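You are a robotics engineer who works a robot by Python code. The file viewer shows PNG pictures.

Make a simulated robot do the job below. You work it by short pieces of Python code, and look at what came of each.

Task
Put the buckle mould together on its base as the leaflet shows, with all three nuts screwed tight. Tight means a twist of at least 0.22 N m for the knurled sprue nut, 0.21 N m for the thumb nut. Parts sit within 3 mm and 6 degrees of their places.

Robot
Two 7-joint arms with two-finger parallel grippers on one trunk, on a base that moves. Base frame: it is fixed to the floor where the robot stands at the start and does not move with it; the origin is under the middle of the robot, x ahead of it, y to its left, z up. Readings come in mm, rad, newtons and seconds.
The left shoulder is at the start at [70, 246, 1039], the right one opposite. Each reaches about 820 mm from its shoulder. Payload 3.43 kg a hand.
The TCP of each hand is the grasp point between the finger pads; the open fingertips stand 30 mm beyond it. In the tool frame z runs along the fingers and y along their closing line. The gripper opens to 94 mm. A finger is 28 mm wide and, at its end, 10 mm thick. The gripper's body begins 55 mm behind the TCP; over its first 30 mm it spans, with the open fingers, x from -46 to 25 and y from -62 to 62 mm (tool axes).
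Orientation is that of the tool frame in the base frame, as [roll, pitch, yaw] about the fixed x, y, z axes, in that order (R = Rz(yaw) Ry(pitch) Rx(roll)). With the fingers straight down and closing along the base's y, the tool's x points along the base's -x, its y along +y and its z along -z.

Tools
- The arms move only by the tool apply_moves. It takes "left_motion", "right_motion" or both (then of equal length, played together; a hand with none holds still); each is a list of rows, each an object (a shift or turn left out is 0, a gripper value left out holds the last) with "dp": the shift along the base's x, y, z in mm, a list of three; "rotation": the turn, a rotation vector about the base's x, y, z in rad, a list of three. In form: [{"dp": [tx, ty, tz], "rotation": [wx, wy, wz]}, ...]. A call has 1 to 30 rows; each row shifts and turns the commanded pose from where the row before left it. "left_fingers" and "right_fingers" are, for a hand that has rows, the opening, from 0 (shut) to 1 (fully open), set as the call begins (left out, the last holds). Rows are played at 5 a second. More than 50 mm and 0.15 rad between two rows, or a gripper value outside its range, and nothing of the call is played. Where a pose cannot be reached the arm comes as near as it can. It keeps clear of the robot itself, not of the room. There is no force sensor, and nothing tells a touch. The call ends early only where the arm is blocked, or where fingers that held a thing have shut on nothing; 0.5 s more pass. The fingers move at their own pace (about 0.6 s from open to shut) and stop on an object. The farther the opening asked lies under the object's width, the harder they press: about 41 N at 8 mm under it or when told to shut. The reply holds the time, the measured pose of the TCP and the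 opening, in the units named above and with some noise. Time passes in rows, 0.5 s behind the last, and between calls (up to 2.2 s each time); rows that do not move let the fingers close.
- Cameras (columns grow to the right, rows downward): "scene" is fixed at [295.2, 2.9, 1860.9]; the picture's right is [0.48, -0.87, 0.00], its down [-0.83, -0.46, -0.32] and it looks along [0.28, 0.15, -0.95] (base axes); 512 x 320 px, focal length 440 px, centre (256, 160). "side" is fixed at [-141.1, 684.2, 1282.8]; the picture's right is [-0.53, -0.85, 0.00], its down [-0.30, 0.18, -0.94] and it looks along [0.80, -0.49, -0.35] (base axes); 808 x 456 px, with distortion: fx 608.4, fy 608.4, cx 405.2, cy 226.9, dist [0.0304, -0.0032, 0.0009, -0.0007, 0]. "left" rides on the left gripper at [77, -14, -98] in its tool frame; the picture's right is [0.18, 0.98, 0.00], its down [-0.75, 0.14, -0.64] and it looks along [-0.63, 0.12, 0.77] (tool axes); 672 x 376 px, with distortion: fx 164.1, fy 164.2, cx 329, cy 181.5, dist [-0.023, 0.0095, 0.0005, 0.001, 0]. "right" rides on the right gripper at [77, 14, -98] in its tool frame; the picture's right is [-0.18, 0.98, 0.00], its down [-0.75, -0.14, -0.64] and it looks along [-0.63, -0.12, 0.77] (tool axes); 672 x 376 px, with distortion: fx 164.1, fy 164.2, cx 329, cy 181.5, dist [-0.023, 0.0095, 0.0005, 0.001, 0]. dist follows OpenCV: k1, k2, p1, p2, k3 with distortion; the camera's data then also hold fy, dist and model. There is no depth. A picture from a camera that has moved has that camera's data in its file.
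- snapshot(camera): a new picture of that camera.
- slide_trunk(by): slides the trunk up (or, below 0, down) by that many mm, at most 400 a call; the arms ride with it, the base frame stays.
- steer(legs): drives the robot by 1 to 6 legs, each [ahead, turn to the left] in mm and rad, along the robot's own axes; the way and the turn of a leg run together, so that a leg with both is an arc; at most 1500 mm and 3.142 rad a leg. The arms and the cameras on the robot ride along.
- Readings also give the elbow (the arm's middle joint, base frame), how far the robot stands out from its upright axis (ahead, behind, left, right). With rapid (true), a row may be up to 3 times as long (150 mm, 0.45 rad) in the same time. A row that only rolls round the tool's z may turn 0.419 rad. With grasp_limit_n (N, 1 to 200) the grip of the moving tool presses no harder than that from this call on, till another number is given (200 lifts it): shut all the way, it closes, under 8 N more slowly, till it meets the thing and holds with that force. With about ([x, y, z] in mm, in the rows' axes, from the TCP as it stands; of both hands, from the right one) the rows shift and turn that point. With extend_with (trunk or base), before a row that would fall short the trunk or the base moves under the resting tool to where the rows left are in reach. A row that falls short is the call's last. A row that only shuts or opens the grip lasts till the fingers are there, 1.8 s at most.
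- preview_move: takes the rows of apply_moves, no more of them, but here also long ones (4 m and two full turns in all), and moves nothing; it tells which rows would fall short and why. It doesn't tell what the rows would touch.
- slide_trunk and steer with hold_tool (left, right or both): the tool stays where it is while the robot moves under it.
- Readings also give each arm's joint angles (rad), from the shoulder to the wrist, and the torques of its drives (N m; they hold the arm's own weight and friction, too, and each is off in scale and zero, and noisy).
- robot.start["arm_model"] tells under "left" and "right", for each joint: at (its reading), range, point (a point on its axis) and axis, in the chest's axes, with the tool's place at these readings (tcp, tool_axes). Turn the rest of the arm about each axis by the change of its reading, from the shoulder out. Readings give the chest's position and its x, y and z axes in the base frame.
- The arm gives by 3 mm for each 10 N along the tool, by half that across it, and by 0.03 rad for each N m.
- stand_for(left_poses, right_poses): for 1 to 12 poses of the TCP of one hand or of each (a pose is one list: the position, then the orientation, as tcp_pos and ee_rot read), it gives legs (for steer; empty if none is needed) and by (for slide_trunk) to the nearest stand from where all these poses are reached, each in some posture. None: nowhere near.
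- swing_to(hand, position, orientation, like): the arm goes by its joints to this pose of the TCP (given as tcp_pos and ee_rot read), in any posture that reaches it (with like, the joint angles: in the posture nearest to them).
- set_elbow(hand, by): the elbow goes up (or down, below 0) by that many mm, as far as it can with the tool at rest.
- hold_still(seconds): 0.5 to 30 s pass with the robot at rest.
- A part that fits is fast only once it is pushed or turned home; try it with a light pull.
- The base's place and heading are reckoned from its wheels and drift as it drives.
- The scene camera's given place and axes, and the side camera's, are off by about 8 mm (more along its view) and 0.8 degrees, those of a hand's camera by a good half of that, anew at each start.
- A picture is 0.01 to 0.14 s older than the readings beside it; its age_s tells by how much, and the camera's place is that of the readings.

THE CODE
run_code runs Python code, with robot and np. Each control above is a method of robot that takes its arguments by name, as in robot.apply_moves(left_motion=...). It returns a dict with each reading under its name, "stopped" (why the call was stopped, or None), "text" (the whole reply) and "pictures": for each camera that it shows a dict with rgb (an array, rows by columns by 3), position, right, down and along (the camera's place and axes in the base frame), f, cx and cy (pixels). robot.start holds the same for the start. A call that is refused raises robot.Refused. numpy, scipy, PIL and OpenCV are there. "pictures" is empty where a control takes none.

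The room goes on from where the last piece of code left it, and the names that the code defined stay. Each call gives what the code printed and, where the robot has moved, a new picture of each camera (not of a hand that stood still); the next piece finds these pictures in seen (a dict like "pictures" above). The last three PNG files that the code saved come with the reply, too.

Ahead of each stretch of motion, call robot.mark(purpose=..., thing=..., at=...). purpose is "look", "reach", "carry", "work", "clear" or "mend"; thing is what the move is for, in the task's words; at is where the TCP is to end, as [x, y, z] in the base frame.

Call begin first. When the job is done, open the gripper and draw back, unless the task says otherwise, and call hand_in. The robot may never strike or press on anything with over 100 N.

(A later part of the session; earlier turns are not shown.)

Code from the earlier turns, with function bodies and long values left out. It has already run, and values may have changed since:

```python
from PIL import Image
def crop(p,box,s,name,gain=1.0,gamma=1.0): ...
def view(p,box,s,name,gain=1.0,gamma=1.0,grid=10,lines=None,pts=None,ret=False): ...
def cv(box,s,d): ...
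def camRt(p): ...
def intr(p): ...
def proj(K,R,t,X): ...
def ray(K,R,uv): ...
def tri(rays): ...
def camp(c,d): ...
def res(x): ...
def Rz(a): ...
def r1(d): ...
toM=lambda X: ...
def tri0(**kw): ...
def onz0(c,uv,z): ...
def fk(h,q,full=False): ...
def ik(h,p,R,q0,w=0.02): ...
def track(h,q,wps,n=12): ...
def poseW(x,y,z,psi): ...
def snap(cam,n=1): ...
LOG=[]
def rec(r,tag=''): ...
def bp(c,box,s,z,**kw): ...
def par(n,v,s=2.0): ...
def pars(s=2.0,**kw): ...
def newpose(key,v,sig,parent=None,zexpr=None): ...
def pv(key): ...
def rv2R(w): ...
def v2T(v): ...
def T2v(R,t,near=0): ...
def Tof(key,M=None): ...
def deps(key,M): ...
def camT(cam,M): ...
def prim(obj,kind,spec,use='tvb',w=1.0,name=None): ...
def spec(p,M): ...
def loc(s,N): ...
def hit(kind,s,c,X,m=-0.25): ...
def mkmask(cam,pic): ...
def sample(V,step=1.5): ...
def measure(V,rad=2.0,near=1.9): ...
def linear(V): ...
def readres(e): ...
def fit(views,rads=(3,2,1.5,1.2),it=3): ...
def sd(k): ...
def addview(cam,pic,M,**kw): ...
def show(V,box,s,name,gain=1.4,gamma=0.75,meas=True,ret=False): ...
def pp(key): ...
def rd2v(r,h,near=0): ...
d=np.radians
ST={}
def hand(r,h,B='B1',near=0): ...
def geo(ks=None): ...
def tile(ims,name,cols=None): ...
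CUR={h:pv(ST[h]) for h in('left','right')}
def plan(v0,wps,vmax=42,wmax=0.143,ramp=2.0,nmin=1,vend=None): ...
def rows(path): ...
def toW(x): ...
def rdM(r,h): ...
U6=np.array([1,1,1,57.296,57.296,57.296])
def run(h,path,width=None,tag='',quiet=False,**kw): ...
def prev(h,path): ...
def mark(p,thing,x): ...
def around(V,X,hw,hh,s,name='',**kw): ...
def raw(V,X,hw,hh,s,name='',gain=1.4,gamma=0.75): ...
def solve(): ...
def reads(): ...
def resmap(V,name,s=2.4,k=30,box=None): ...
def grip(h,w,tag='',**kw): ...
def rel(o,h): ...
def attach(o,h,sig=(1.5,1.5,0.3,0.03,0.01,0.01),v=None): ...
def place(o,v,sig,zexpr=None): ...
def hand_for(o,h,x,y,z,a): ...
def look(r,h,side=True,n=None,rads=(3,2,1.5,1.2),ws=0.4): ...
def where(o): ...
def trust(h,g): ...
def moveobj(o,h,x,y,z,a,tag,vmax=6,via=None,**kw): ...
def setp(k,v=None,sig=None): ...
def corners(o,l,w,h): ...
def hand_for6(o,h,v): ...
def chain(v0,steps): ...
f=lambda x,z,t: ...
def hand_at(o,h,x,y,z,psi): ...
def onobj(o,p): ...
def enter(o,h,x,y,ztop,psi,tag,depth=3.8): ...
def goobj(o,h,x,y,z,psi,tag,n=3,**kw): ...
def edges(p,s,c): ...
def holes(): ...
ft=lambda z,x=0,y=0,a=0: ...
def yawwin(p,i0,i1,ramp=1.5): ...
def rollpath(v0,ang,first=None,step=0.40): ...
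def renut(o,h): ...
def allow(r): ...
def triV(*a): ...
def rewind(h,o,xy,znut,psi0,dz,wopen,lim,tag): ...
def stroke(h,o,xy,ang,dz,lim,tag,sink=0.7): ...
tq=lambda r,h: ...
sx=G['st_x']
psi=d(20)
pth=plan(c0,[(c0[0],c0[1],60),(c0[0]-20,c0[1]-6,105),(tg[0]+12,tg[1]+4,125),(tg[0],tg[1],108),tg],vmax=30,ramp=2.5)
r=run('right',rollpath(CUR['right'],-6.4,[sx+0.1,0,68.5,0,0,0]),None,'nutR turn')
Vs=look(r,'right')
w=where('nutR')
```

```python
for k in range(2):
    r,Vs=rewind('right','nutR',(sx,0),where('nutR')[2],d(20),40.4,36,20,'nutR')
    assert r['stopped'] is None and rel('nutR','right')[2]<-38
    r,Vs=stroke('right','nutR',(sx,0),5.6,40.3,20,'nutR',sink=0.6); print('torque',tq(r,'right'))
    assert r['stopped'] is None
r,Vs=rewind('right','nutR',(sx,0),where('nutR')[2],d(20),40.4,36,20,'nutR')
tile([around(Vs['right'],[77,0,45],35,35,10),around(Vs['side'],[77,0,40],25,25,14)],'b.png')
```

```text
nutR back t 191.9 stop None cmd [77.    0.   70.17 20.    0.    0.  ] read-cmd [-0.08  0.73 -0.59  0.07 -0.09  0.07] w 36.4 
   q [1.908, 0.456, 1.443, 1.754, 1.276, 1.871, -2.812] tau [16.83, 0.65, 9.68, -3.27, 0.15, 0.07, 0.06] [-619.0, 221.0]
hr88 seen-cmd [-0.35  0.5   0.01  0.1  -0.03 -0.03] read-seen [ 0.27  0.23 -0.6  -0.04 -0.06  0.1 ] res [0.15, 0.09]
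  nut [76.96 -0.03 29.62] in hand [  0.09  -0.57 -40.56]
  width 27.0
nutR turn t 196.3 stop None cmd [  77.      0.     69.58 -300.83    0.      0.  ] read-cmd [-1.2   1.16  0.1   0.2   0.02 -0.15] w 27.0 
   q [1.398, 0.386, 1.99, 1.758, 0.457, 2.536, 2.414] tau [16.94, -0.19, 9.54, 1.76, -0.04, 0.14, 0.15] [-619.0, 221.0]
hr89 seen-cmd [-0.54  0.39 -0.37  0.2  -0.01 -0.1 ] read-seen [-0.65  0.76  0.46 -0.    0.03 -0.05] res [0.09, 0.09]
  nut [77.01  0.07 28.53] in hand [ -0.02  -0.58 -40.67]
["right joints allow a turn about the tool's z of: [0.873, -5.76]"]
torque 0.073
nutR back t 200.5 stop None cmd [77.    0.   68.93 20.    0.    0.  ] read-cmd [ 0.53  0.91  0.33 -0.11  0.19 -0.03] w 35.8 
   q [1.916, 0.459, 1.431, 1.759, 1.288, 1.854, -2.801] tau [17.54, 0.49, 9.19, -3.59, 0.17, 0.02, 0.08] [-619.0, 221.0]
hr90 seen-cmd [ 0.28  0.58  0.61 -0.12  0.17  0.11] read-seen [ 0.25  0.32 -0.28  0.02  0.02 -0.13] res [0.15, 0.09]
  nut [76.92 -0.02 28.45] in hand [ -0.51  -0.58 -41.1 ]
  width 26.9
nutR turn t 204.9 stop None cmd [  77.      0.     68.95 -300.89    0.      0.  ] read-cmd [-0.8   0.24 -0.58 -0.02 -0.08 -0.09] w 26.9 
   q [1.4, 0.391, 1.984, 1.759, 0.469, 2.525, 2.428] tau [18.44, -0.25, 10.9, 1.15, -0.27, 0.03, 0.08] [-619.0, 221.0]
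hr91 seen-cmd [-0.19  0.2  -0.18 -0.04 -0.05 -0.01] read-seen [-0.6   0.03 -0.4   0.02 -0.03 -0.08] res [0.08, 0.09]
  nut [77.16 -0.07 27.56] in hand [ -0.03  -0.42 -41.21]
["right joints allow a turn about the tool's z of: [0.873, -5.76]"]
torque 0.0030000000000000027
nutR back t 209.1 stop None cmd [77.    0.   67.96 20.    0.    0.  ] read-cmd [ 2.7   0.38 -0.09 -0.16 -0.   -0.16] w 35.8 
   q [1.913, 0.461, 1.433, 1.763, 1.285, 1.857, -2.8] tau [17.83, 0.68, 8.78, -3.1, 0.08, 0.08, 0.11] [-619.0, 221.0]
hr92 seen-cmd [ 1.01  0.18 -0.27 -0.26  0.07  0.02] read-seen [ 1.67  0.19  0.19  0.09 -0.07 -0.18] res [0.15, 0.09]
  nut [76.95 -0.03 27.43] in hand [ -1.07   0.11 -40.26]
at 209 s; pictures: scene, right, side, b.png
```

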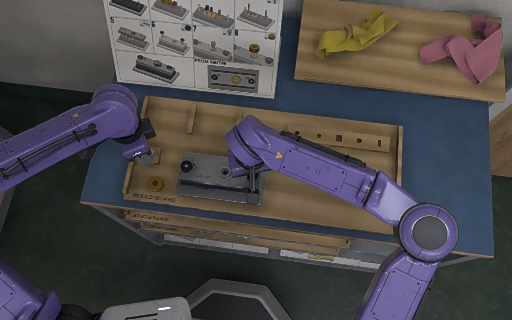

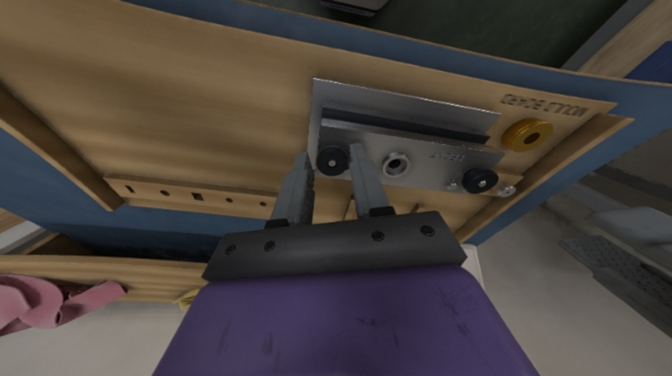

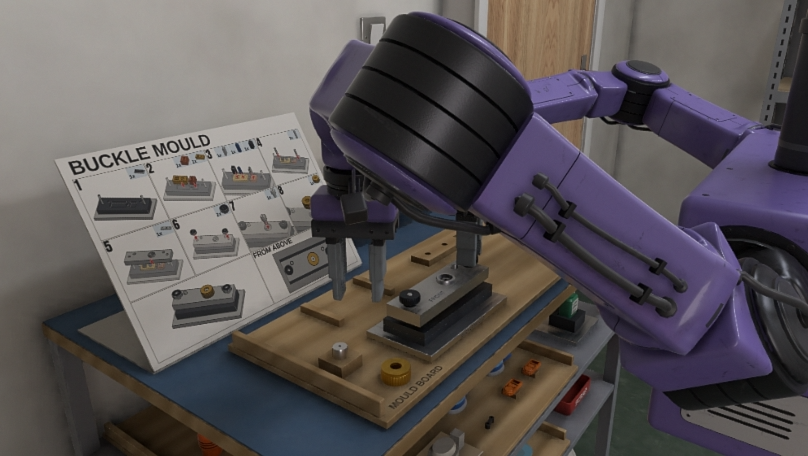

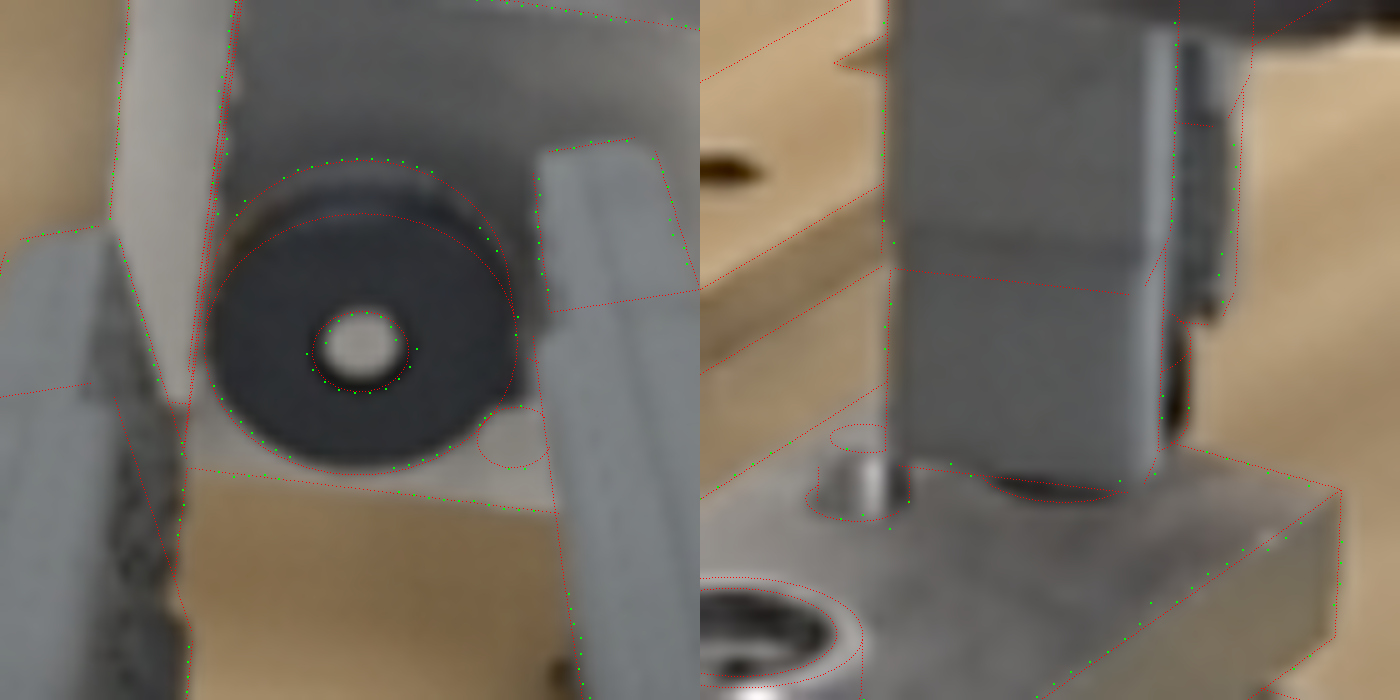

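```python
place('top',pv(ST['top']),[0.3,0.3,1,0.004,0.004,0.03])
r,Vs=stroke('right','nutR',(sx,0),4.0,40.3,20,'nutR',sink=0.6); print('torque',tq(r,'right')); pp(ST['top'])
if tq(r,'right')<0.2:
    r=run('right',rollpath(CUR['right'],-1.7,step=0.35),None,'nutR turn'); print('torque',tq(r,'right'))
    place('top',pv(ST['top']),[0.3,0.3,1,0.004,0.004,0.03])
    Vs=look(r,'right',rads=(2,1.5,1.2),ws=1); print(where('nutR')); pp(ST['top'])
around(Vs['side'],[0,0,25],80,55,8,'a.png')
```

```text
width 27.2
nutR turn t 213.1 stop None cmd [  77.      0.     67.09 -209.26    0.      0.  ] read-cmd [ 0.54  0.14  0.79  0.13 -0.11  0.16] w 27.2 
   q [1.597, 0.452, 1.773, 1.763, 0.848, 2.217, 1.045] tau [18.15, -0.07, 10.88, 0.43, 0.26, 0.26, 0.13] [-619.0, 221.0]
hr93 seen-cmd [0.06 0.08 0.25 0.19 0.05 0.07] read-seen [ 0.48  0.05  0.52 -0.07 -0.15  0.09] res [0.09, 0.09]
  nut [76.94  0.04 26.77] in hand [  0.02   0.1  -40.57]
["right joints allow a turn about the tool's z of: [2.443, -4.189]"]
torque 0.053000000000000005
topW66 [-0.59  0.16  8.41  0.1   0.1  -0.45] +- [0.13 0.11 0.14 0.09 0.19 0.11]
nutR turn t 214.7 stop None cmd [  77.      0.     67.09 -306.66    0.      0.  ] read-cmd [ 0.52 -0.18  0.87 -0.04 -0.08 -0.16] w 27.2 
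   q [1.414, 0.393, 1.976, 1.758, 0.489, 2.515, 2.539] tau [18.96, 0.27, 11.19, 1.33, -0.69, -0.38, 0.08] [-619.0, 221.0]
torque 0.0030000000000000027
hr94 seen-cmd [ 0.17 -0.15  0.29 -0.07 -0.04 -0.15] read-seen [ 0.35 -0.03  0.56  0.03 -0.04 -0.01] res [0.09, 0.09]
[77.2  -0.11 26.66 33.52 -0.07 -0.15]
topW68 [-0.59  0.05  8.3  -0.04  0.13 -0.31] +- [0.14 0.11 0.13 0.09 0.18 0.11]
at 215 s; pictures: scene, right, side, a.png
```

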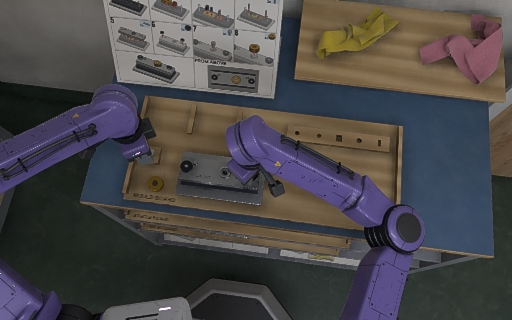

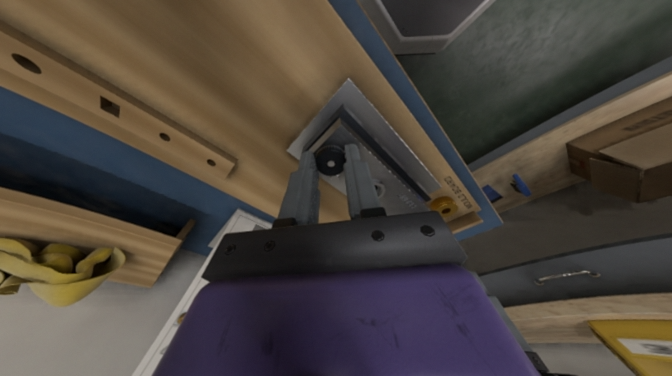

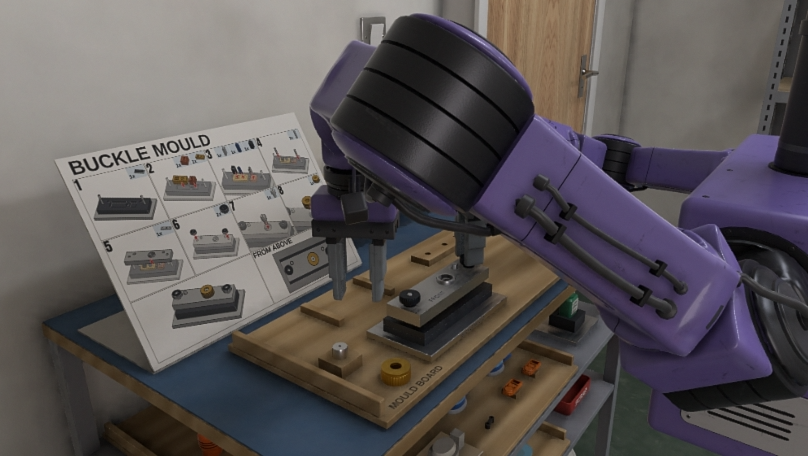

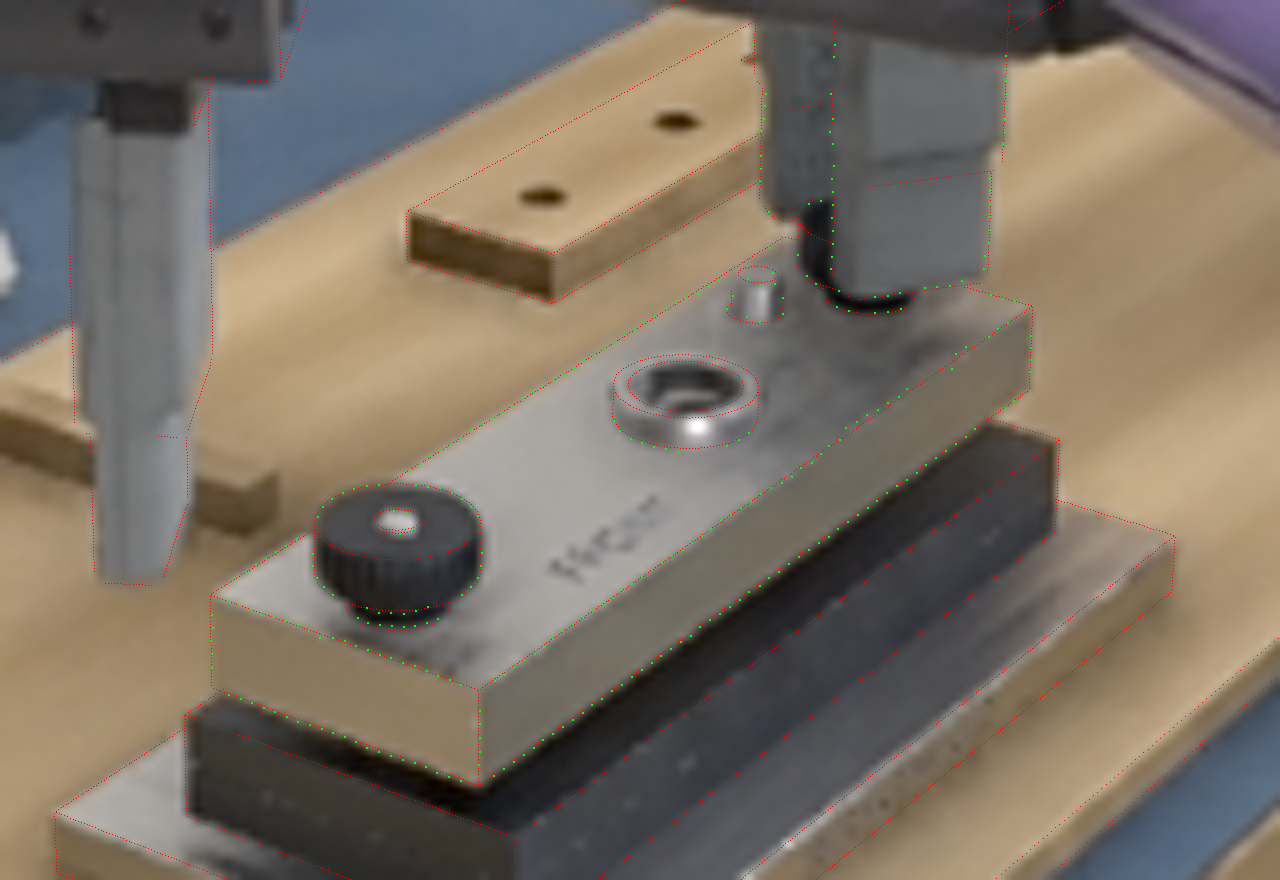

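```python
r,Vs=rewind('right','nutR',(sx,0),26.3,d(20),40.3,36,24,'nutR')
assert -42<rel('nutR','right')[2]<-39.2
place('top',pv(ST['top']),[0.3,0.3,1,0.004,0.004,0.03])
r,Vs=stroke('right','nutR',(sx,0),3.6,40.3,24,'nutR',sink=0.5); print('torque',tq(r,'right')); pp(ST['top'])
tot=26.9
while tq(r,'right')<0.30 and tot<28.8 and not r['stopped']:
    r=run('right',rollpath(CUR['right'],-0.5,step=0.25),None,'nutR tighten',quiet=True); tot+=0.5; print(tot,'torque',tq(r,'right'),(rdM(r,'right')-CUR['right'])*U6)
place('top',pv(ST['top']),[0.3,0.3,1,0.004,0.004,0.03]); Vprev=Vs['right']
Vs=look(r,'right',rads=(2,1.5,1.2),ws=1); print(where('nutR')); pp(ST['top']); allow(r)
around(Vs['side'],[0,0,25],80,55,8,'a.png')
```

```text
nutR back t 219.8 stop None cmd [77.   0.  66.6 20.   0.   0. ] read-cmd [ 0.91 -0.54 -0.36 -0.11 -0.06  0.  ] w 36.1 
   q [1.923, 0.459, 1.417, 1.766, 1.302, 1.838, -2.793] tau [17.58, 0.88, 9.0, -3.24, 0.17, 0.05, 0.06] [-619.0, 221.0]
hr95 seen-cmd [ 0.36 -0.96 -0.55 -0.11 -0.04  0.05] read-seen [ 0.54  0.41  0.19 -0.   -0.02 -0.05] res [0.16, 0.08]
  nut [76.92 -0.03 26.16] in hand [ -0.06   1.04 -39.89]
  width 27.1
nutR turn t 223.2 stop None cmd [  77.      0.     65.55 -186.3     0.      0.  ] read-cmd [ 0.12  0.19  2.09  0.37  0.28 -0.12] w 26.7 
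   q [1.648, 0.456, 1.717, 1.761, 0.92, 2.154, 0.675] tau [16.66, -0.19, 9.84, -0.86, -0.01, 0.12, 0.32] [-619.0, 221.0]
hr96 seen-cmd [-0.05  0.6   1.49  0.45  0.27 -0.08] read-seen [ 0.17 -0.41  0.57 -0.08  0.   -0.04] res [0.11, 0.11]
  nut [76.99  0.63 26.55] in hand [ -0.     0.16 -40.48]
["right joints allow a turn about the tool's z of: [2.793, -3.84]"]
torque 0.243
topW70 [-0.62  0.01  8.04 -0.09  0.18 -0.13] +- [0.15 0.1  0.13 0.08 0.18 0.1 ]
27.4 torque 0.193 [ 0.16 -0.25  2.16  0.37  0.35  0.01]
27.9 torque 0.183 [ 0.51 -0.18  1.86  0.26  0.29 -0.24]
28.4 torque 0.21299999999999997 [ 0.21 -0.38  1.86  0.37  0.2  -0.29]
28.9 torque 0.303 [ 0.03 -0.31  1.66  0.6   0.14 -0.28]
hr97 seen-cmd [-0.   -0.12  0.99  0.54  0.07 -0.24] read-seen [ 0.03 -0.19  0.66  0.06  0.07 -0.04] res [0.08, 0.09]
[77.1  -0.04 25.92 39.76  0.07 -0.22]
topW72 [-0.6  -0.09  8.19 -0.14  0.18 -0.17] +- [0.14 0.11 0.13 0.09 0.18 0.11]
["right joints allow a turn about the tool's z of: [0.873, -5.76]"]
at 227 s; pictures: scene, right, side, a.png
```

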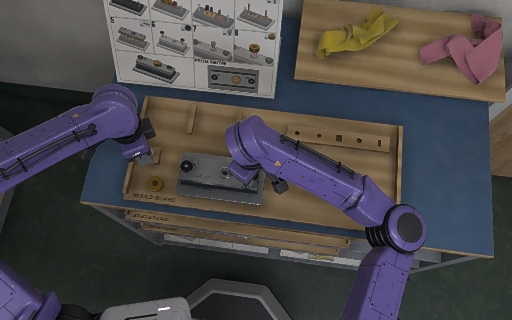

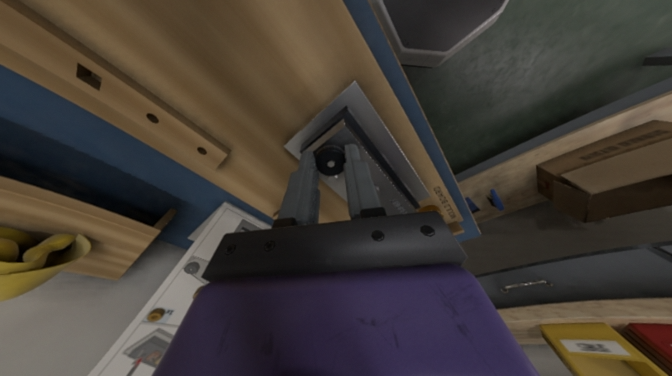

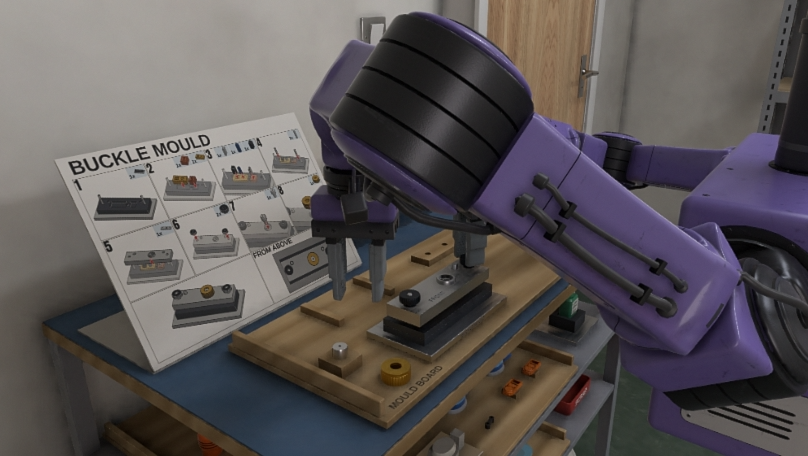

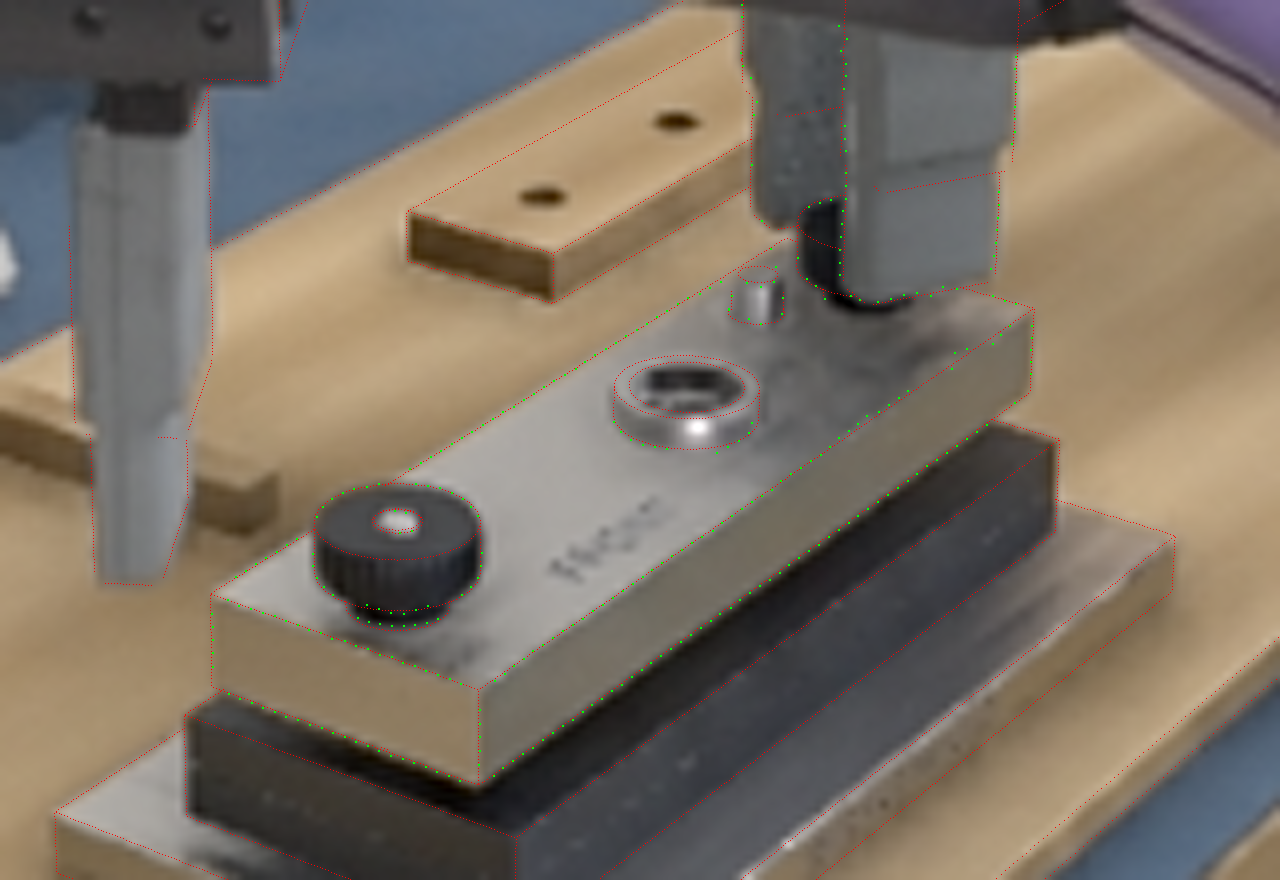

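```python
import inspect
s=robot.snapshot(camera='side'); print(s.keys()); print(s['text'][:1500])
Image.fromarray(s['pictures']['side']['rgb']).save('a.png')
s2=robot.snapshot(camera='right'); Image.fromarray(s2['pictures']['right']['rgb']).resize((1344,752)).save('b.png')
for L in LOG[-16:]:
    r=L.get('r',L)
    try: print(L.get('tag'), r['time_s'], 'L',r['left_joint torques'][6],'R',r['right_joint torques'][6], r['right_joint angles'][6], r['right_width'])
    except Exception as e: print(L.keys()); break
```

```text
dict_keys(['stopped', 'text', 'taken', 'pictures'])
taken
nutR back 200.5 L 0.18 R 0.08 -2.801 35.8
nutR grip 201.2 L 0.16 R 0.04 -2.803 26.9
nutR turn 204.9 L 0.14 R 0.08 2.428 26.9
nutR open 205.4 L 0.18 R 0.07 2.429 35.8
nutR back 209.1 L 0.16 R 0.11 -2.8 35.8
nutR grip 210.2 L 0.19 R 0.07 -2.8 27.2
nutR turn 213.1 L 0.19 R 0.13 1.045 27.2
nutR turn 214.7 L 0.18 R 0.08 2.539 27.2
nutR open 216.1 L 0.17 R 0.15 2.538 36.1
nutR back 219.8 L 0.16 R 0.06 -2.793 36.1
nutR grip 220.5 L 0.17 R 0.08 -2.794 27.1
nutR turn 223.2 L 0.17 R 0.32 0.675 26.7
nutR tighten 224.2 L 0.18 R 0.27 1.143 26.7
nutR tighten 225.2 L 0.18 R 0.26 1.585 26.7
nutR tighten 226.2 L 0.18 R 0.29 2.026 27.1
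nutR tighten 227.2 L 0.18 R 0.38 2.452 27.1
at 227 s; pictures: a.png, b.png
```

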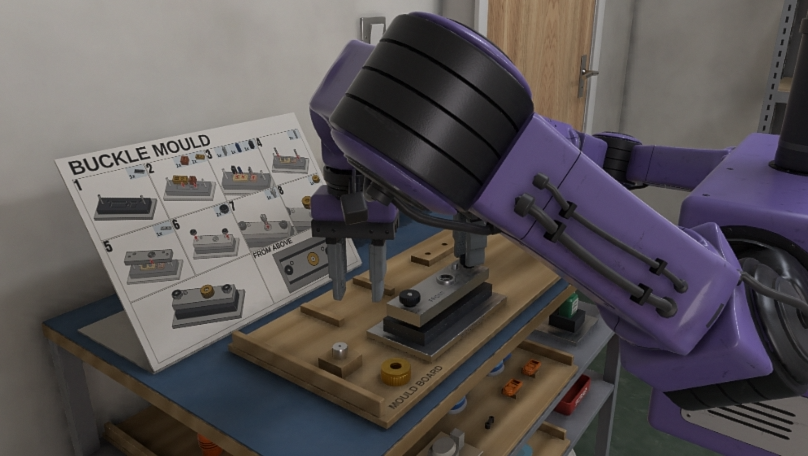

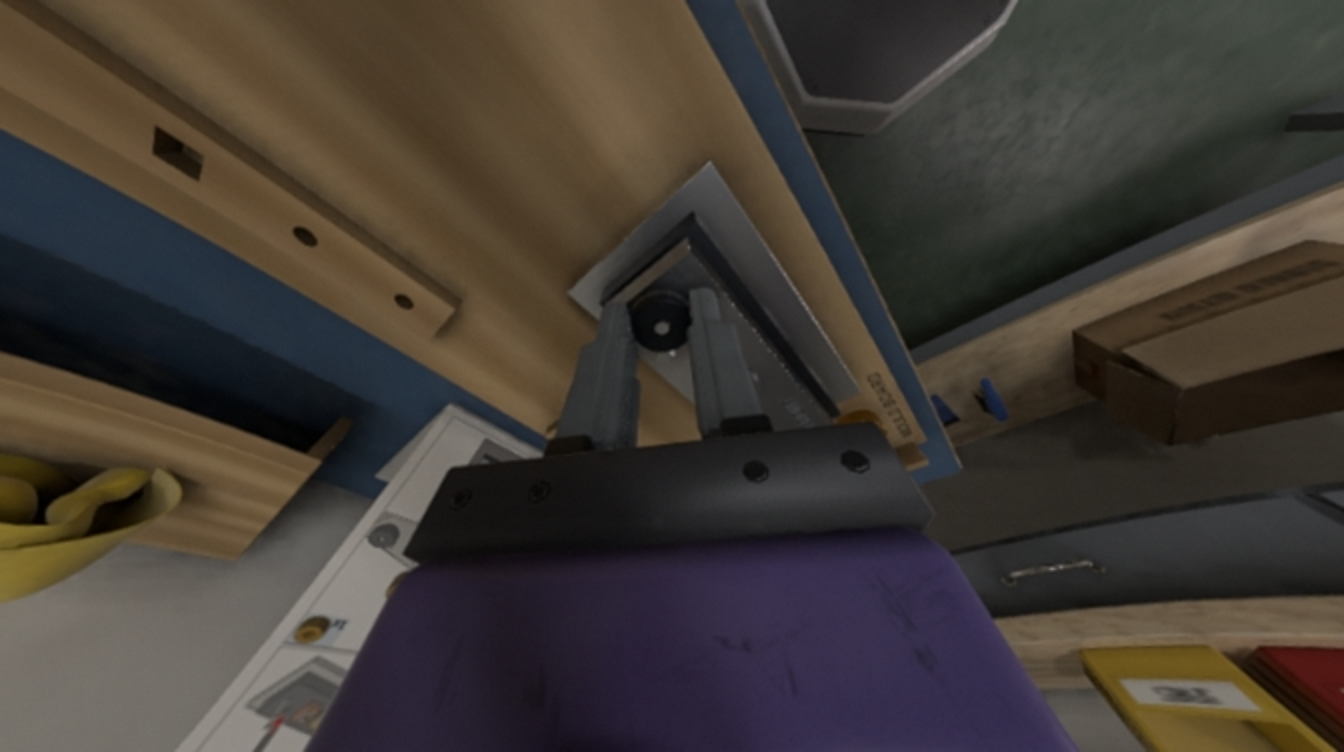

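```python
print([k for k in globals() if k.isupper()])
VV=globals().get('VIEWS')
print(len(VV), [ (V['cam']) for V in VV[-14:]])
rv=[V for V in VV if V['cam']=='right'][-6:]
ims=[view(V['pic'],(305,135,357,187),8,'',2.5,0.7,grid=0,ret=True) for V in rv]
tile(ims,'b.png',3)
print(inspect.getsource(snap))
```

```text
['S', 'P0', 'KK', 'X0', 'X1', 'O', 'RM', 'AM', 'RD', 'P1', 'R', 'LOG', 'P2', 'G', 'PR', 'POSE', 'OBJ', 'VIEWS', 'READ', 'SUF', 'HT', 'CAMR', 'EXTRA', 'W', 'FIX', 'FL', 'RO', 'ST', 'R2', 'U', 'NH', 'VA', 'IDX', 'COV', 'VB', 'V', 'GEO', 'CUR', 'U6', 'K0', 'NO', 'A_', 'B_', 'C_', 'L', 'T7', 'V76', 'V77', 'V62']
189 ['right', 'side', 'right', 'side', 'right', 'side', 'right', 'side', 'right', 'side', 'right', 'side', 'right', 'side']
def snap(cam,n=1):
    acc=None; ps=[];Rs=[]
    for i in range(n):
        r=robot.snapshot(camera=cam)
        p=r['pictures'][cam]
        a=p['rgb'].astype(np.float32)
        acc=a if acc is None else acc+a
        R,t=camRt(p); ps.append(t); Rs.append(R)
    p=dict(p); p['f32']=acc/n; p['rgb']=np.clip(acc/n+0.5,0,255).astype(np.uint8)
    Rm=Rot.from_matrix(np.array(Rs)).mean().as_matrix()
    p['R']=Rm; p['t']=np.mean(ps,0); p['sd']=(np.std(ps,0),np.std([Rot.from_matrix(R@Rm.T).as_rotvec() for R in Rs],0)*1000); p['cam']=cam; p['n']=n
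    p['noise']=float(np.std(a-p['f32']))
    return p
at 227 s; pictures: b.png
```

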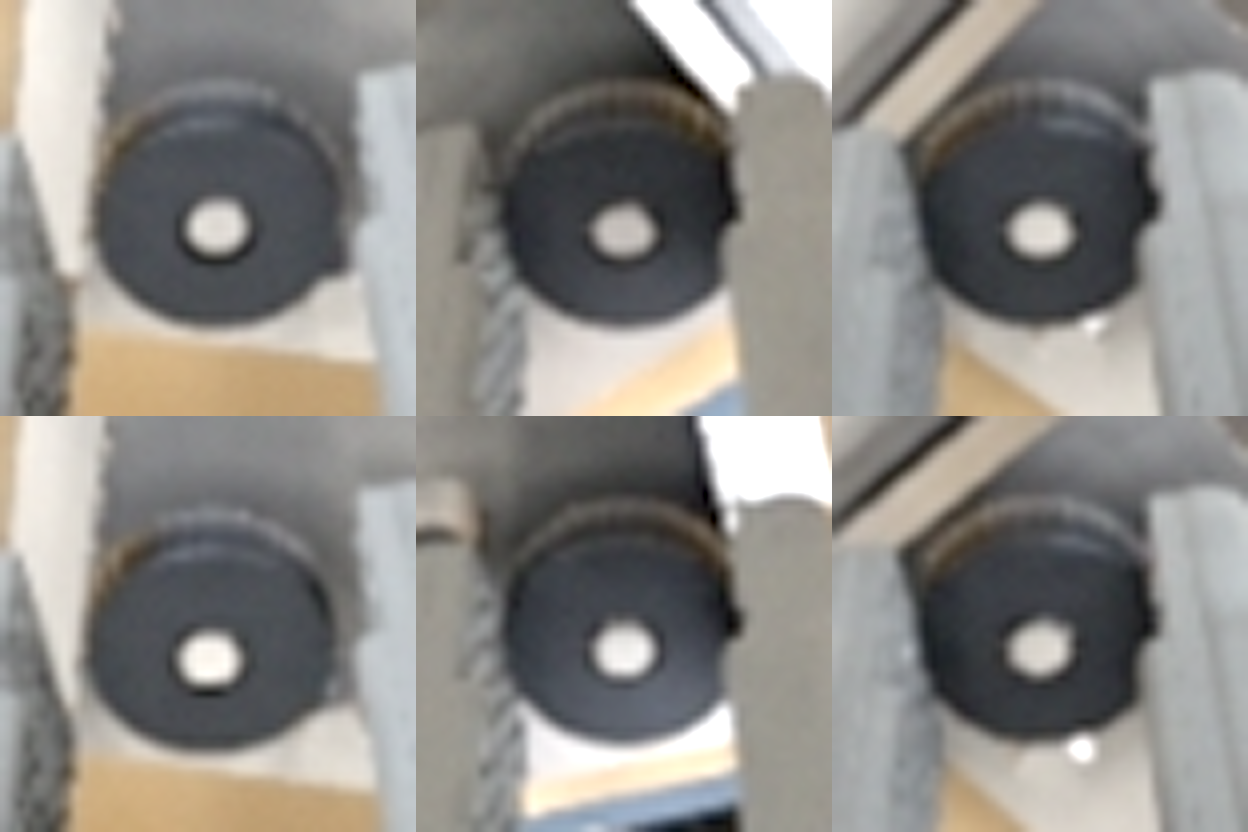

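```python
h='right'
mark('work','right thumb nut',CUR[h][:3])
p=chain(CUR[h],[(CUR[h]+[0,0,0,-0.06,0,0],1),(CUR[h]+[0,0,0,-0.33,0,0],2)])
r=run(h,p,0,'nutR tighten',grasp_limit_n=34); print(tq(r,h)); allow(r)
print(r['text'])
```

```text
nutR tighten t 228.3 stop None cmd [  77.      0.     65.55 -319.8     0.      0.  ] read-cmd [-0.07 -0.27  1.65  0.72 -0.09 -0.42] w 27.0 
   q [1.391, 0.384, 1.995, 1.756, 0.436, 2.553, 2.721] tau [16.89, -0.4, 9.25, 1.61, -0.19, 0.17, 0.32] [-619.0, 221.0]
0.243
["right joints allow a turn about the tool's z of: [0.524, -6.109]"]
time_s: 228.3
left_tcp_pos: [458.9, 384.5, 968.0]
left_ee_rot: [3.141, -0.004, 2.468]
left_width: 36.0
left_joint angles: [2.559, 0.74, 0.742, 1.902, -0.463, -1.609, 0.22]
left_joint torques: [11.53, -4.04, 7.52, -5.54, 0.01, 0.08, 0.18]
left_elbow: [148.0, 494.4, 1216.8]
right_tcp_pos: [540.5, 151.8, 930.9]
right_ee_rot: [-3.137, -0.006, -2.056]
right_width: 27.0
right_joint angles: [1.391, 0.384, 1.995, 1.756, 0.436, 2.553, 2.721]
right_joint torques: [16.89, -0.4, 9.25, 1.61, -0.19, 0.17, 0.32]
right_elbow: [551.0, -160.5, 1000.0]
right joints allow a turn about the tool's z of: [0.524, -6.109]
trunk travel left (down, up): [-619.0, 221.0]
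robot x, y, heading: [108.6, 19.9, 0.377]
stands out: [518.0, 272.0, 507.0, 399.0]
chest position: [106.2, 19.5, 1038.7]
chest axes: [[0.9306, 0.366, -0.0001], [-0.366, 0.9306, -0.0001], [0.0001, 0.0001, 1.0]]
at 228 s; pictures: scene, right, side
```

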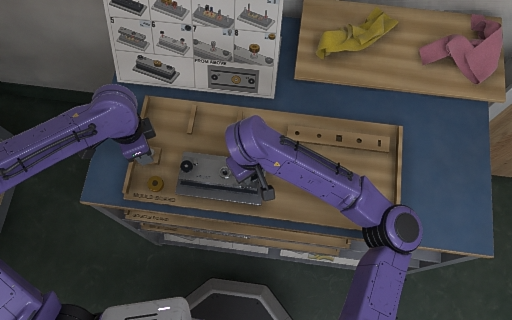

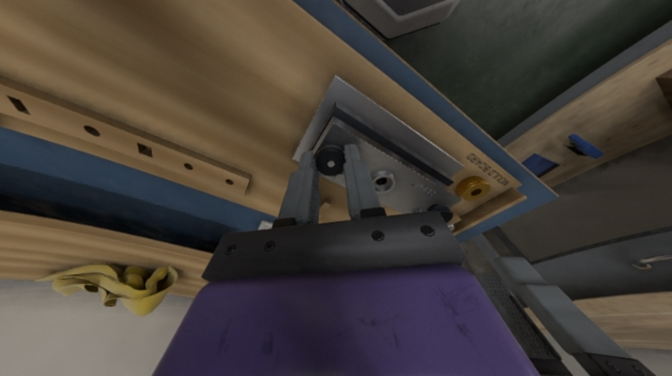

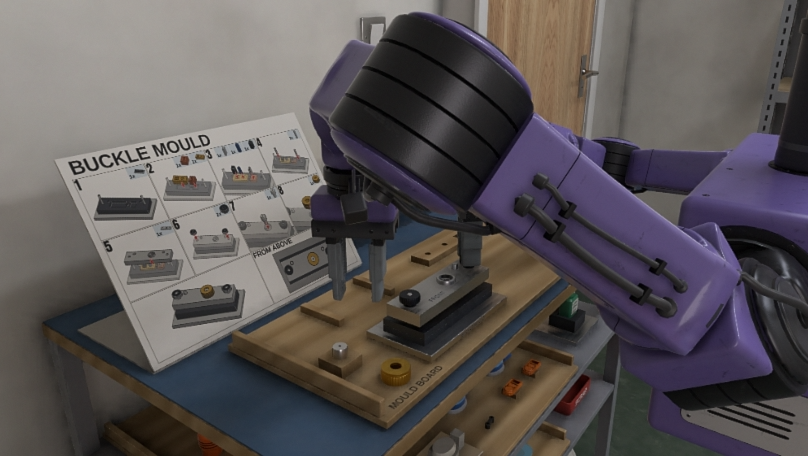

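```python
out=[]
for i in range(6):
    rr=robot.hold_still(seconds=0.5); out.append((rr['time_s'],round(tq(rr,'right'),3),round(tq(rr,'left'),3),rr['right_joint angles'][6],rr['right_ee_rot'][2],rr['right_joint torques']))
for o in out: print(o)
for L in LOG:
    r=L.get('r',L)
    if 'nut' in (L.get('tag') or ''): print(L.get('tag'), r['time_s'], 'L %.3f'%tq(r,'left'),r['left_joint angles'][6],r['left_width'],' R %.3f'%tq(r,'right'), r['right_joint angles'][6], r['right_width'])
```

```text
(228.8, 0.203, -0.005, 2.723, -2.059, [17.0, -0.16, 9.6, 1.74, -0.01, 0.03, 0.28])
(229.3, 0.033, -0.025, 2.724, -2.059, [16.78, 0.33, 9.48, 1.37, 0.3, -0.02, 0.11])
(229.8, 0.123, 0.005, 2.724, -2.059, [17.73, -0.22, 8.57, 1.93, -0.27, 0.17, 0.2])
(230.3, -0.017, 0.005, 2.724, -2.06, [17.4, -0.02, 9.15, 1.67, 0.19, 0.04, 0.06])
(230.9, 0.133, -0.025, 2.724, -2.06, [16.84, -0.06, 9.84, 2.32, 0.06, 0.03, 0.21])
(231.4, -0.007, -0.005, 2.724, -2.06, [17.24, -0.06, 9.54, 1.36, 0.26, -0.01, 0.07])
nutR reach 98.7 L -0.005 -0.946 72.1  R 0.023 0.014 40.6
nutL reach 117.5 L -0.015 1.065 66.1  R 0.013 0.014 40.6
nutL grip 118.6 L -0.055 1.063 41.2  R -0.027 0.014 40.6
nutL grip2 119.4 L -0.055 1.063 27.1  R 0.023 0.014 40.6
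nutL carry 122.9 L 0.035 2.796 26.9  R 0.023 0.014 40.6
nutL enter 124.1 L 0.045 2.784 26.9  R 0.003 0.014 40.6
nutL lower 125.2 L 0.015 2.841 26.9  R -0.037 0.014 40.6
nutL lower 125.9 L -0.055 2.838 26.9  R -0.027 0.014 40.6
nutL turn 127.5 L 0.005 1.576 26.9  R -0.037 0.014 40.6
nutL turn 130.5 L 0.045 -1.988 26.9  R -0.017 0.014 40.6
nutL open 131.0 L -0.005 -1.991 36.1  R 0.003 0.014 40.6
nutL back 134.9 L -0.035 2.742 36.1  R -0.017 0.016 40.6
nutL grip 135.8 L -0.055 2.744 27.1  R 0.013 0.016 40.6
nutL turn 140.1 L 0.035 -2.597 27.2  R 0.003 0.014 40.6
nutL open 140.7 L -0.015 -2.601 36.0  R 0.003 0.014 40.6
nutL back 145.0 L -0.005 2.756 36.0  R -0.007 0.014 40.6
nutL grip 145.9 L 0.005 2.758 27.0  R -0.007 0.014 40.6
nutL turn 150.2 L 0.075 -2.597 26.9  R -0.037 0.016 40.6
nutL open 150.7 L -0.045 -2.599 36.4  R -0.047 0.016 40.6
nutL back 155.0 L -0.045 2.82 36.4  R -0.037 0.014 40.6
nutL settle 156.0 L 0.015 2.82 27.4  R -0.037 0.014 40.6
nutL grip 156.3 L -0.015 2.819 27.3  R 0.033 0.014 40.6
nutL turn 160.4 L -0.025 -1.011 27.2  R -0.007 0.014 40.6
nutL feel 161.4 L 0.055 -1.339 27.2  R -0.037 0.014 40.6
nutL feel 162.4 L 0.075 -1.648 27.2  R 0.023 0.014 40.6
nutL feel 163.4 L 0.105 -1.962 27.2  R -0.027 0.014 40.6
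nutL feel 164.4 L 0.135 -2.29 27.2  R 0.013 0.014 40.6
nutL feel 165.3 L 0.155 -2.602 27.2  R -0.007 0.014 40.6
nutL tighten 166.5 L 0.145 -2.88 26.8  R -0.007 0.014 40.6
nutL open 168.0 L 0.005 -2.878 36.0  R 0.013 0.014 40.6
nutL back 170.7 L -0.055 0.328 36.0  R -0.027 0.014 40.6
nutR centre 173.4 L 0.005 0.22 36.0  R -0.017 0.007 34.6
nutR grip 174.2 L -0.025 0.22 36.0  R -0.037 0.005 27.3
nutR carry 180.2 L -0.015 0.22 36.0  R -0.017 -2.793 27.3
nutR enter 181.4 L -0.025 0.22 36.0  R 0.003 -2.775 27.3
nutR lower 182.2 L 0.015 0.22 36.0  R -0.027 -2.763 27.4
nutR turn 186.8 L 0.005 0.22 36.0  R 0.073 3.033 27.4
nutR open 187.7 L 0.015 0.22 36.0  R -0.027 3.025 36.4
nutR back 191.9 L -0.005 0.22 36.0  R -0.017 -2.812 36.4
nutR grip 192.6 L -0.025 0.22 36.0  R -0.007 -2.813 27.0
nutR turn 196.3 L 0.005 0.22 36.0  R 0.073 2.414 27.0
nutR open 196.8 L 0.005 0.22 36.0  R 0.013 2.417 35.8
nutR back 200.5 L -0.015 0.22 36.0  R 0.003 -2.801 35.8
nutR grip 201.2 L 0.005 0.22 36.0  R -0.037 -2.803 26.9
nutR turn 204.9 L 0.025 0.22 36.0  R 0.003 2.428 26.9
nutR open 205.4 L -0.015 0.22 36.0  R -0.007 2.429 35.8
nutR back 209.1 L 0.005 0.22 36.0  R 0.033 -2.8 35.8
nutR grip 210.2 L -0.025 0.22 36.0  R -0.007 -2.8 27.2
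nutR turn 213.1 L -0.025 0.22 36.0  R 0.053 1.045 27.2
nutR turn 214.7 L -0.015 0.22 36.0  R 0.003 2.539 27.2
nutR open 216.1 L -0.005 0.22 36.0  R 0.073 2.538 36.1
nutR back 219.8 L 0.005 0.22 36.0  R -0.017 -2.793 36.1
nutR grip 220.5 L -0.005 0.22 36.0  R 0.003 -2.794 27.1
nutR turn 223.2 L -0.005 0.22 36.0  R 0.243 0.675 26.7
nutR tighten 224.2 L -0.015 0.22 36.0  R 0.193 1.143 26.7
nutR tighten 225.2 L -0.015 0.22 36.0  R 0.183 1.585 26.7
nutR tighten 226.2 L -0.015 0.22 36.0  R 0.213 2.026 27.1
nutR tighten 227.2 L -0.015 0.22 36.0  R 0.303 2.452 27.1
nutR tighten 228.3 L -0.015 0.22 36.0  R 0.243 2.721 27.0
at 231 s; pictures: scene, side
```

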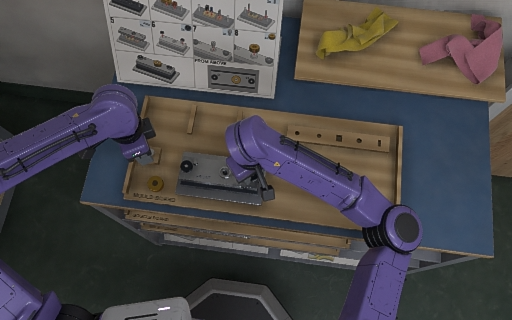

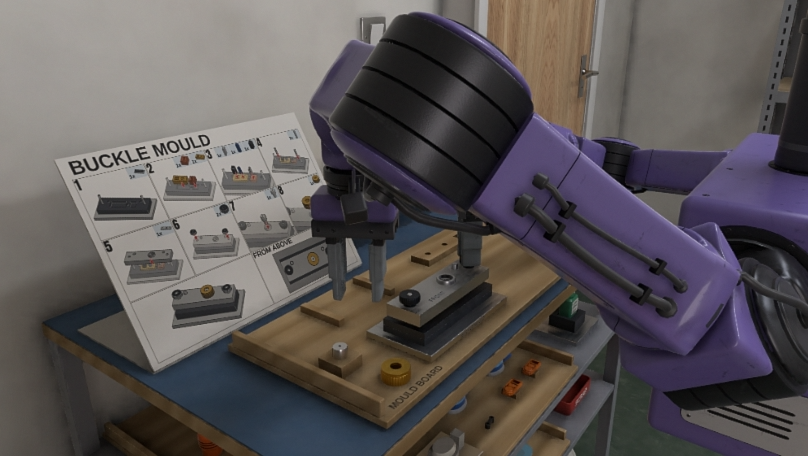

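```python
h='right'
mark('work','right thumb nut',CUR[h][:3])
p=chain(CUR[h],[(CUR[h]+[0,0,0,-0.04,0,0],1),(CUR[h]+[0,0,0,-0.40,0,0],2)])
r=run(h,p,0,'nutR tighten',grasp_limit_n=200); print(tq(r,h)); allow(r)
Vs=look(r,h,rads=(2,1.5,1.2)); print('  nut',where('nutR')[:3],'in hand',rel('nutR',h)[:3], where('top'))
```

```text
nutR tighten t 232.6 stop None cmd [  77.      0.     65.55 -342.72    0.      0.  ] read-cmd [-0.22  0.43  1.65  0.89 -0.06 -0.18] w 26.7 
   q [1.339, 0.358, 2.053, 1.754, 0.297, 2.663, 3.019] tau [16.18, -1.28, 9.27, 2.99, 0.4, 0.45, 0.55] [-619.0, 221.0]
0.47300000000000003
["right joints allow a turn about the tool's z of: [0.175, -6.283]"]
hr98 seen-cmd [-0.41  0.55  0.93  0.83 -0.02 -0.13] read-seen [ 0.18 -0.11  0.71  0.05 -0.04 -0.05] res [0.15, 0.09]
  nut [76.61  0.65 25.83] in hand [ -0.03   0.13 -40.65] [-0.64 -0.07  8.13 -0.15  0.13 -0.12]
at 233 s; pictures: scene, right, side
```

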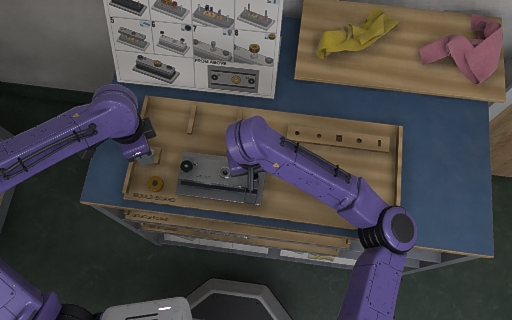

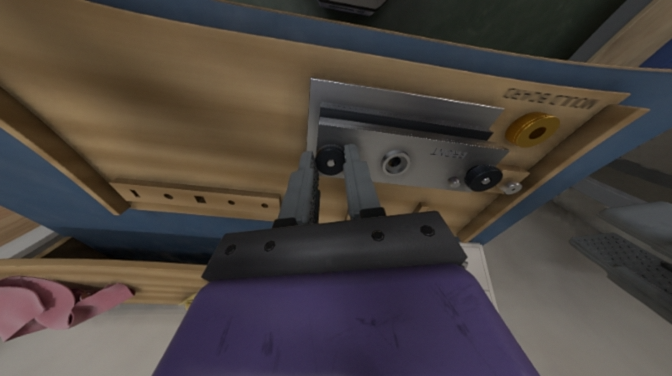

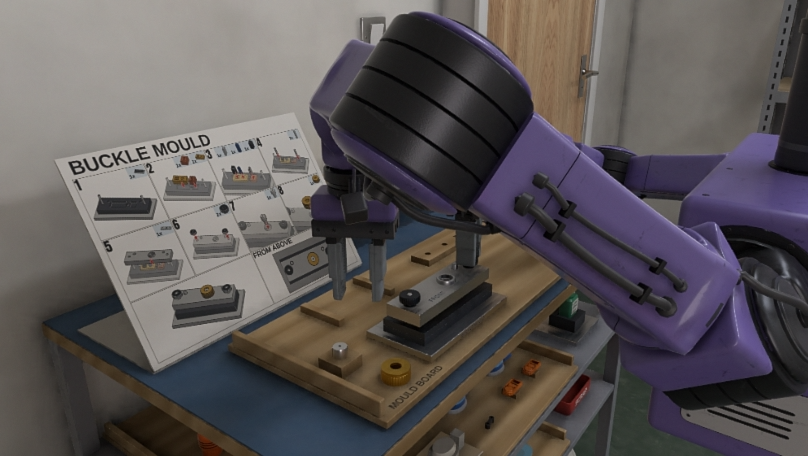

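```python
h='right'
tgt=np.array([300,-70,160,d(-320)])
p=plan(CUR[h],[[77,0,110],[110,-10,160],tgt],vmax=40)
prev(h,p); print(p[:,:4]*U6[:4])
pl=plan(CUR['left'],[[-130,6,112],[-77,0,112],[-77,0,25.6+40.4,d(-20)]],vmax=30)
print(pl[:,:4]*U6[:4]); prev('left',pl)
```

```text
every row is in reach
[[  77.      0.     65.55 -342.72]
 [  77.58   -0.18   75.4  -341.9 ]
 [  87.43   -3.21  102.89 -339.47]
 [ 115.68  -12.01  128.54 -336.23]
 [ 150.57  -22.93  143.31 -332.98]
 [ 187.33  -34.48  151.91 -329.74]
 [ 224.72  -46.25  156.82 -326.49]
 [ 262.33  -58.11  159.28 -323.25]
 [ 290.58  -67.03  159.96 -320.81]
 [ 300.    -70.    160.   -320.  ]]
[[-170.     10.    105.    -59.89]
 [-164.24    9.42  105.94  -57.9 ]
 [-146.83    7.62  107.92  -51.91]
 [-123.51    5.13  107.91  -43.94]
 [-100.82    2.66  102.79  -35.96]
 [ -82.84    0.66   88.4   -27.98]
 [ -77.31    0.03   71.86  -21.99]
 [ -77.      0.     66.    -20.  ]]
every row is in reach
at 233 s; pictures: scene, side
```

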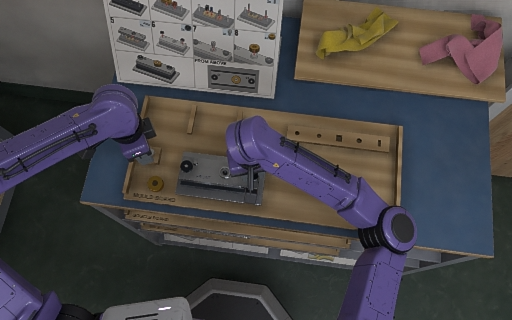

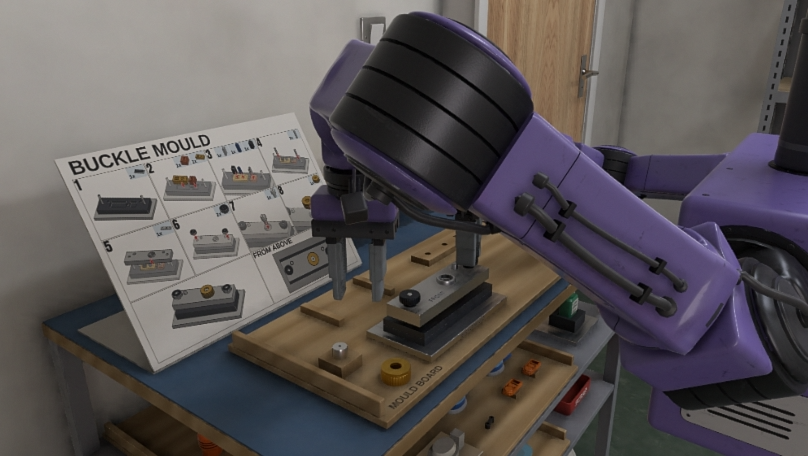

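```python
h='right'
mark('clear','right thumb nut',tgt[:3])
r=grip(h,40,'nutR open',quiet=True); print(r['right_width'])
place('nutR',[77,0,25.85,0,0,0],[0.15,0.15,0.5,0,0.003,0.003])
r=run(h,p,None,'right clear')
hand(r,'right',near=CUR['right'][3])
h='left'
t2=np.array([-77,0,25.6+40.2,d(0)])
mark('reach','left thumb nut',t2[:3])
pl=plan(CUR['left'],[[-130,6,112],[-77,0,115],t2],vmax=30)
r=run(h,pl,40,'nutL reach2')
Vs=look(r,h,rads=(3,2,1.5,1.2)); print('  nut',where('nutL')[:3],'in hand',rel('nutL',h)[:3], where('nutR')[:3], where('top')); allow(r)
tile([around(Vs['left'],[-77,0,35],60,45,5),around(Vs['side'],[-20,0,35],75,45,5)],'b.png')
```

```text
40.9
right clear t 235.5 stop None cmd [ 300.  -70.  160. -320.    0.    0.] read-cmd [-1.75 -1.55  1.89 -0.23  0.11  0.14] w 40.9 
   q [1.756, 1.18, 1.936, 2.126, 0.867, 2.601, 2.417] tau [11.88, -0.18, 7.49, -2.58, -0.04, 0.16, 0.04] [-619.0, 221.0]
nutL reach2 t 237.9 stop None cmd [-77.    0.   65.8   0.    0.    0. ] read-cmd [ 1.34 -0.5  -1.01  0.07  0.11  0.15] w 39.8 
   q [2.616, 0.319, 0.613, 1.908, -0.302, -1.216, 1.138] tau [12.03, -0.22, 4.81, -6.56, -0.07, 0.13, 0.18] [-619.0, 221.0]
hl100 seen-cmd [ 0.73 -1.24 -1.22  0.09  0.1   0.06] read-seen [ 0.61  0.72  0.21 -0.02  0.02  0.09] res [0.16, 0.1]
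  nut [-76.95   0.08  25.56] in hand [ -0.64   1.25 -39.02] [76.97 -0.03 25.74] [-0.64 -0.02  8.05 -0.14  0.1  -0.07]
["left joints allow a turn about the tool's z of: [5.411, -2.618]"]
at 238 s; pictures: scene, right, left, side, b.png
```

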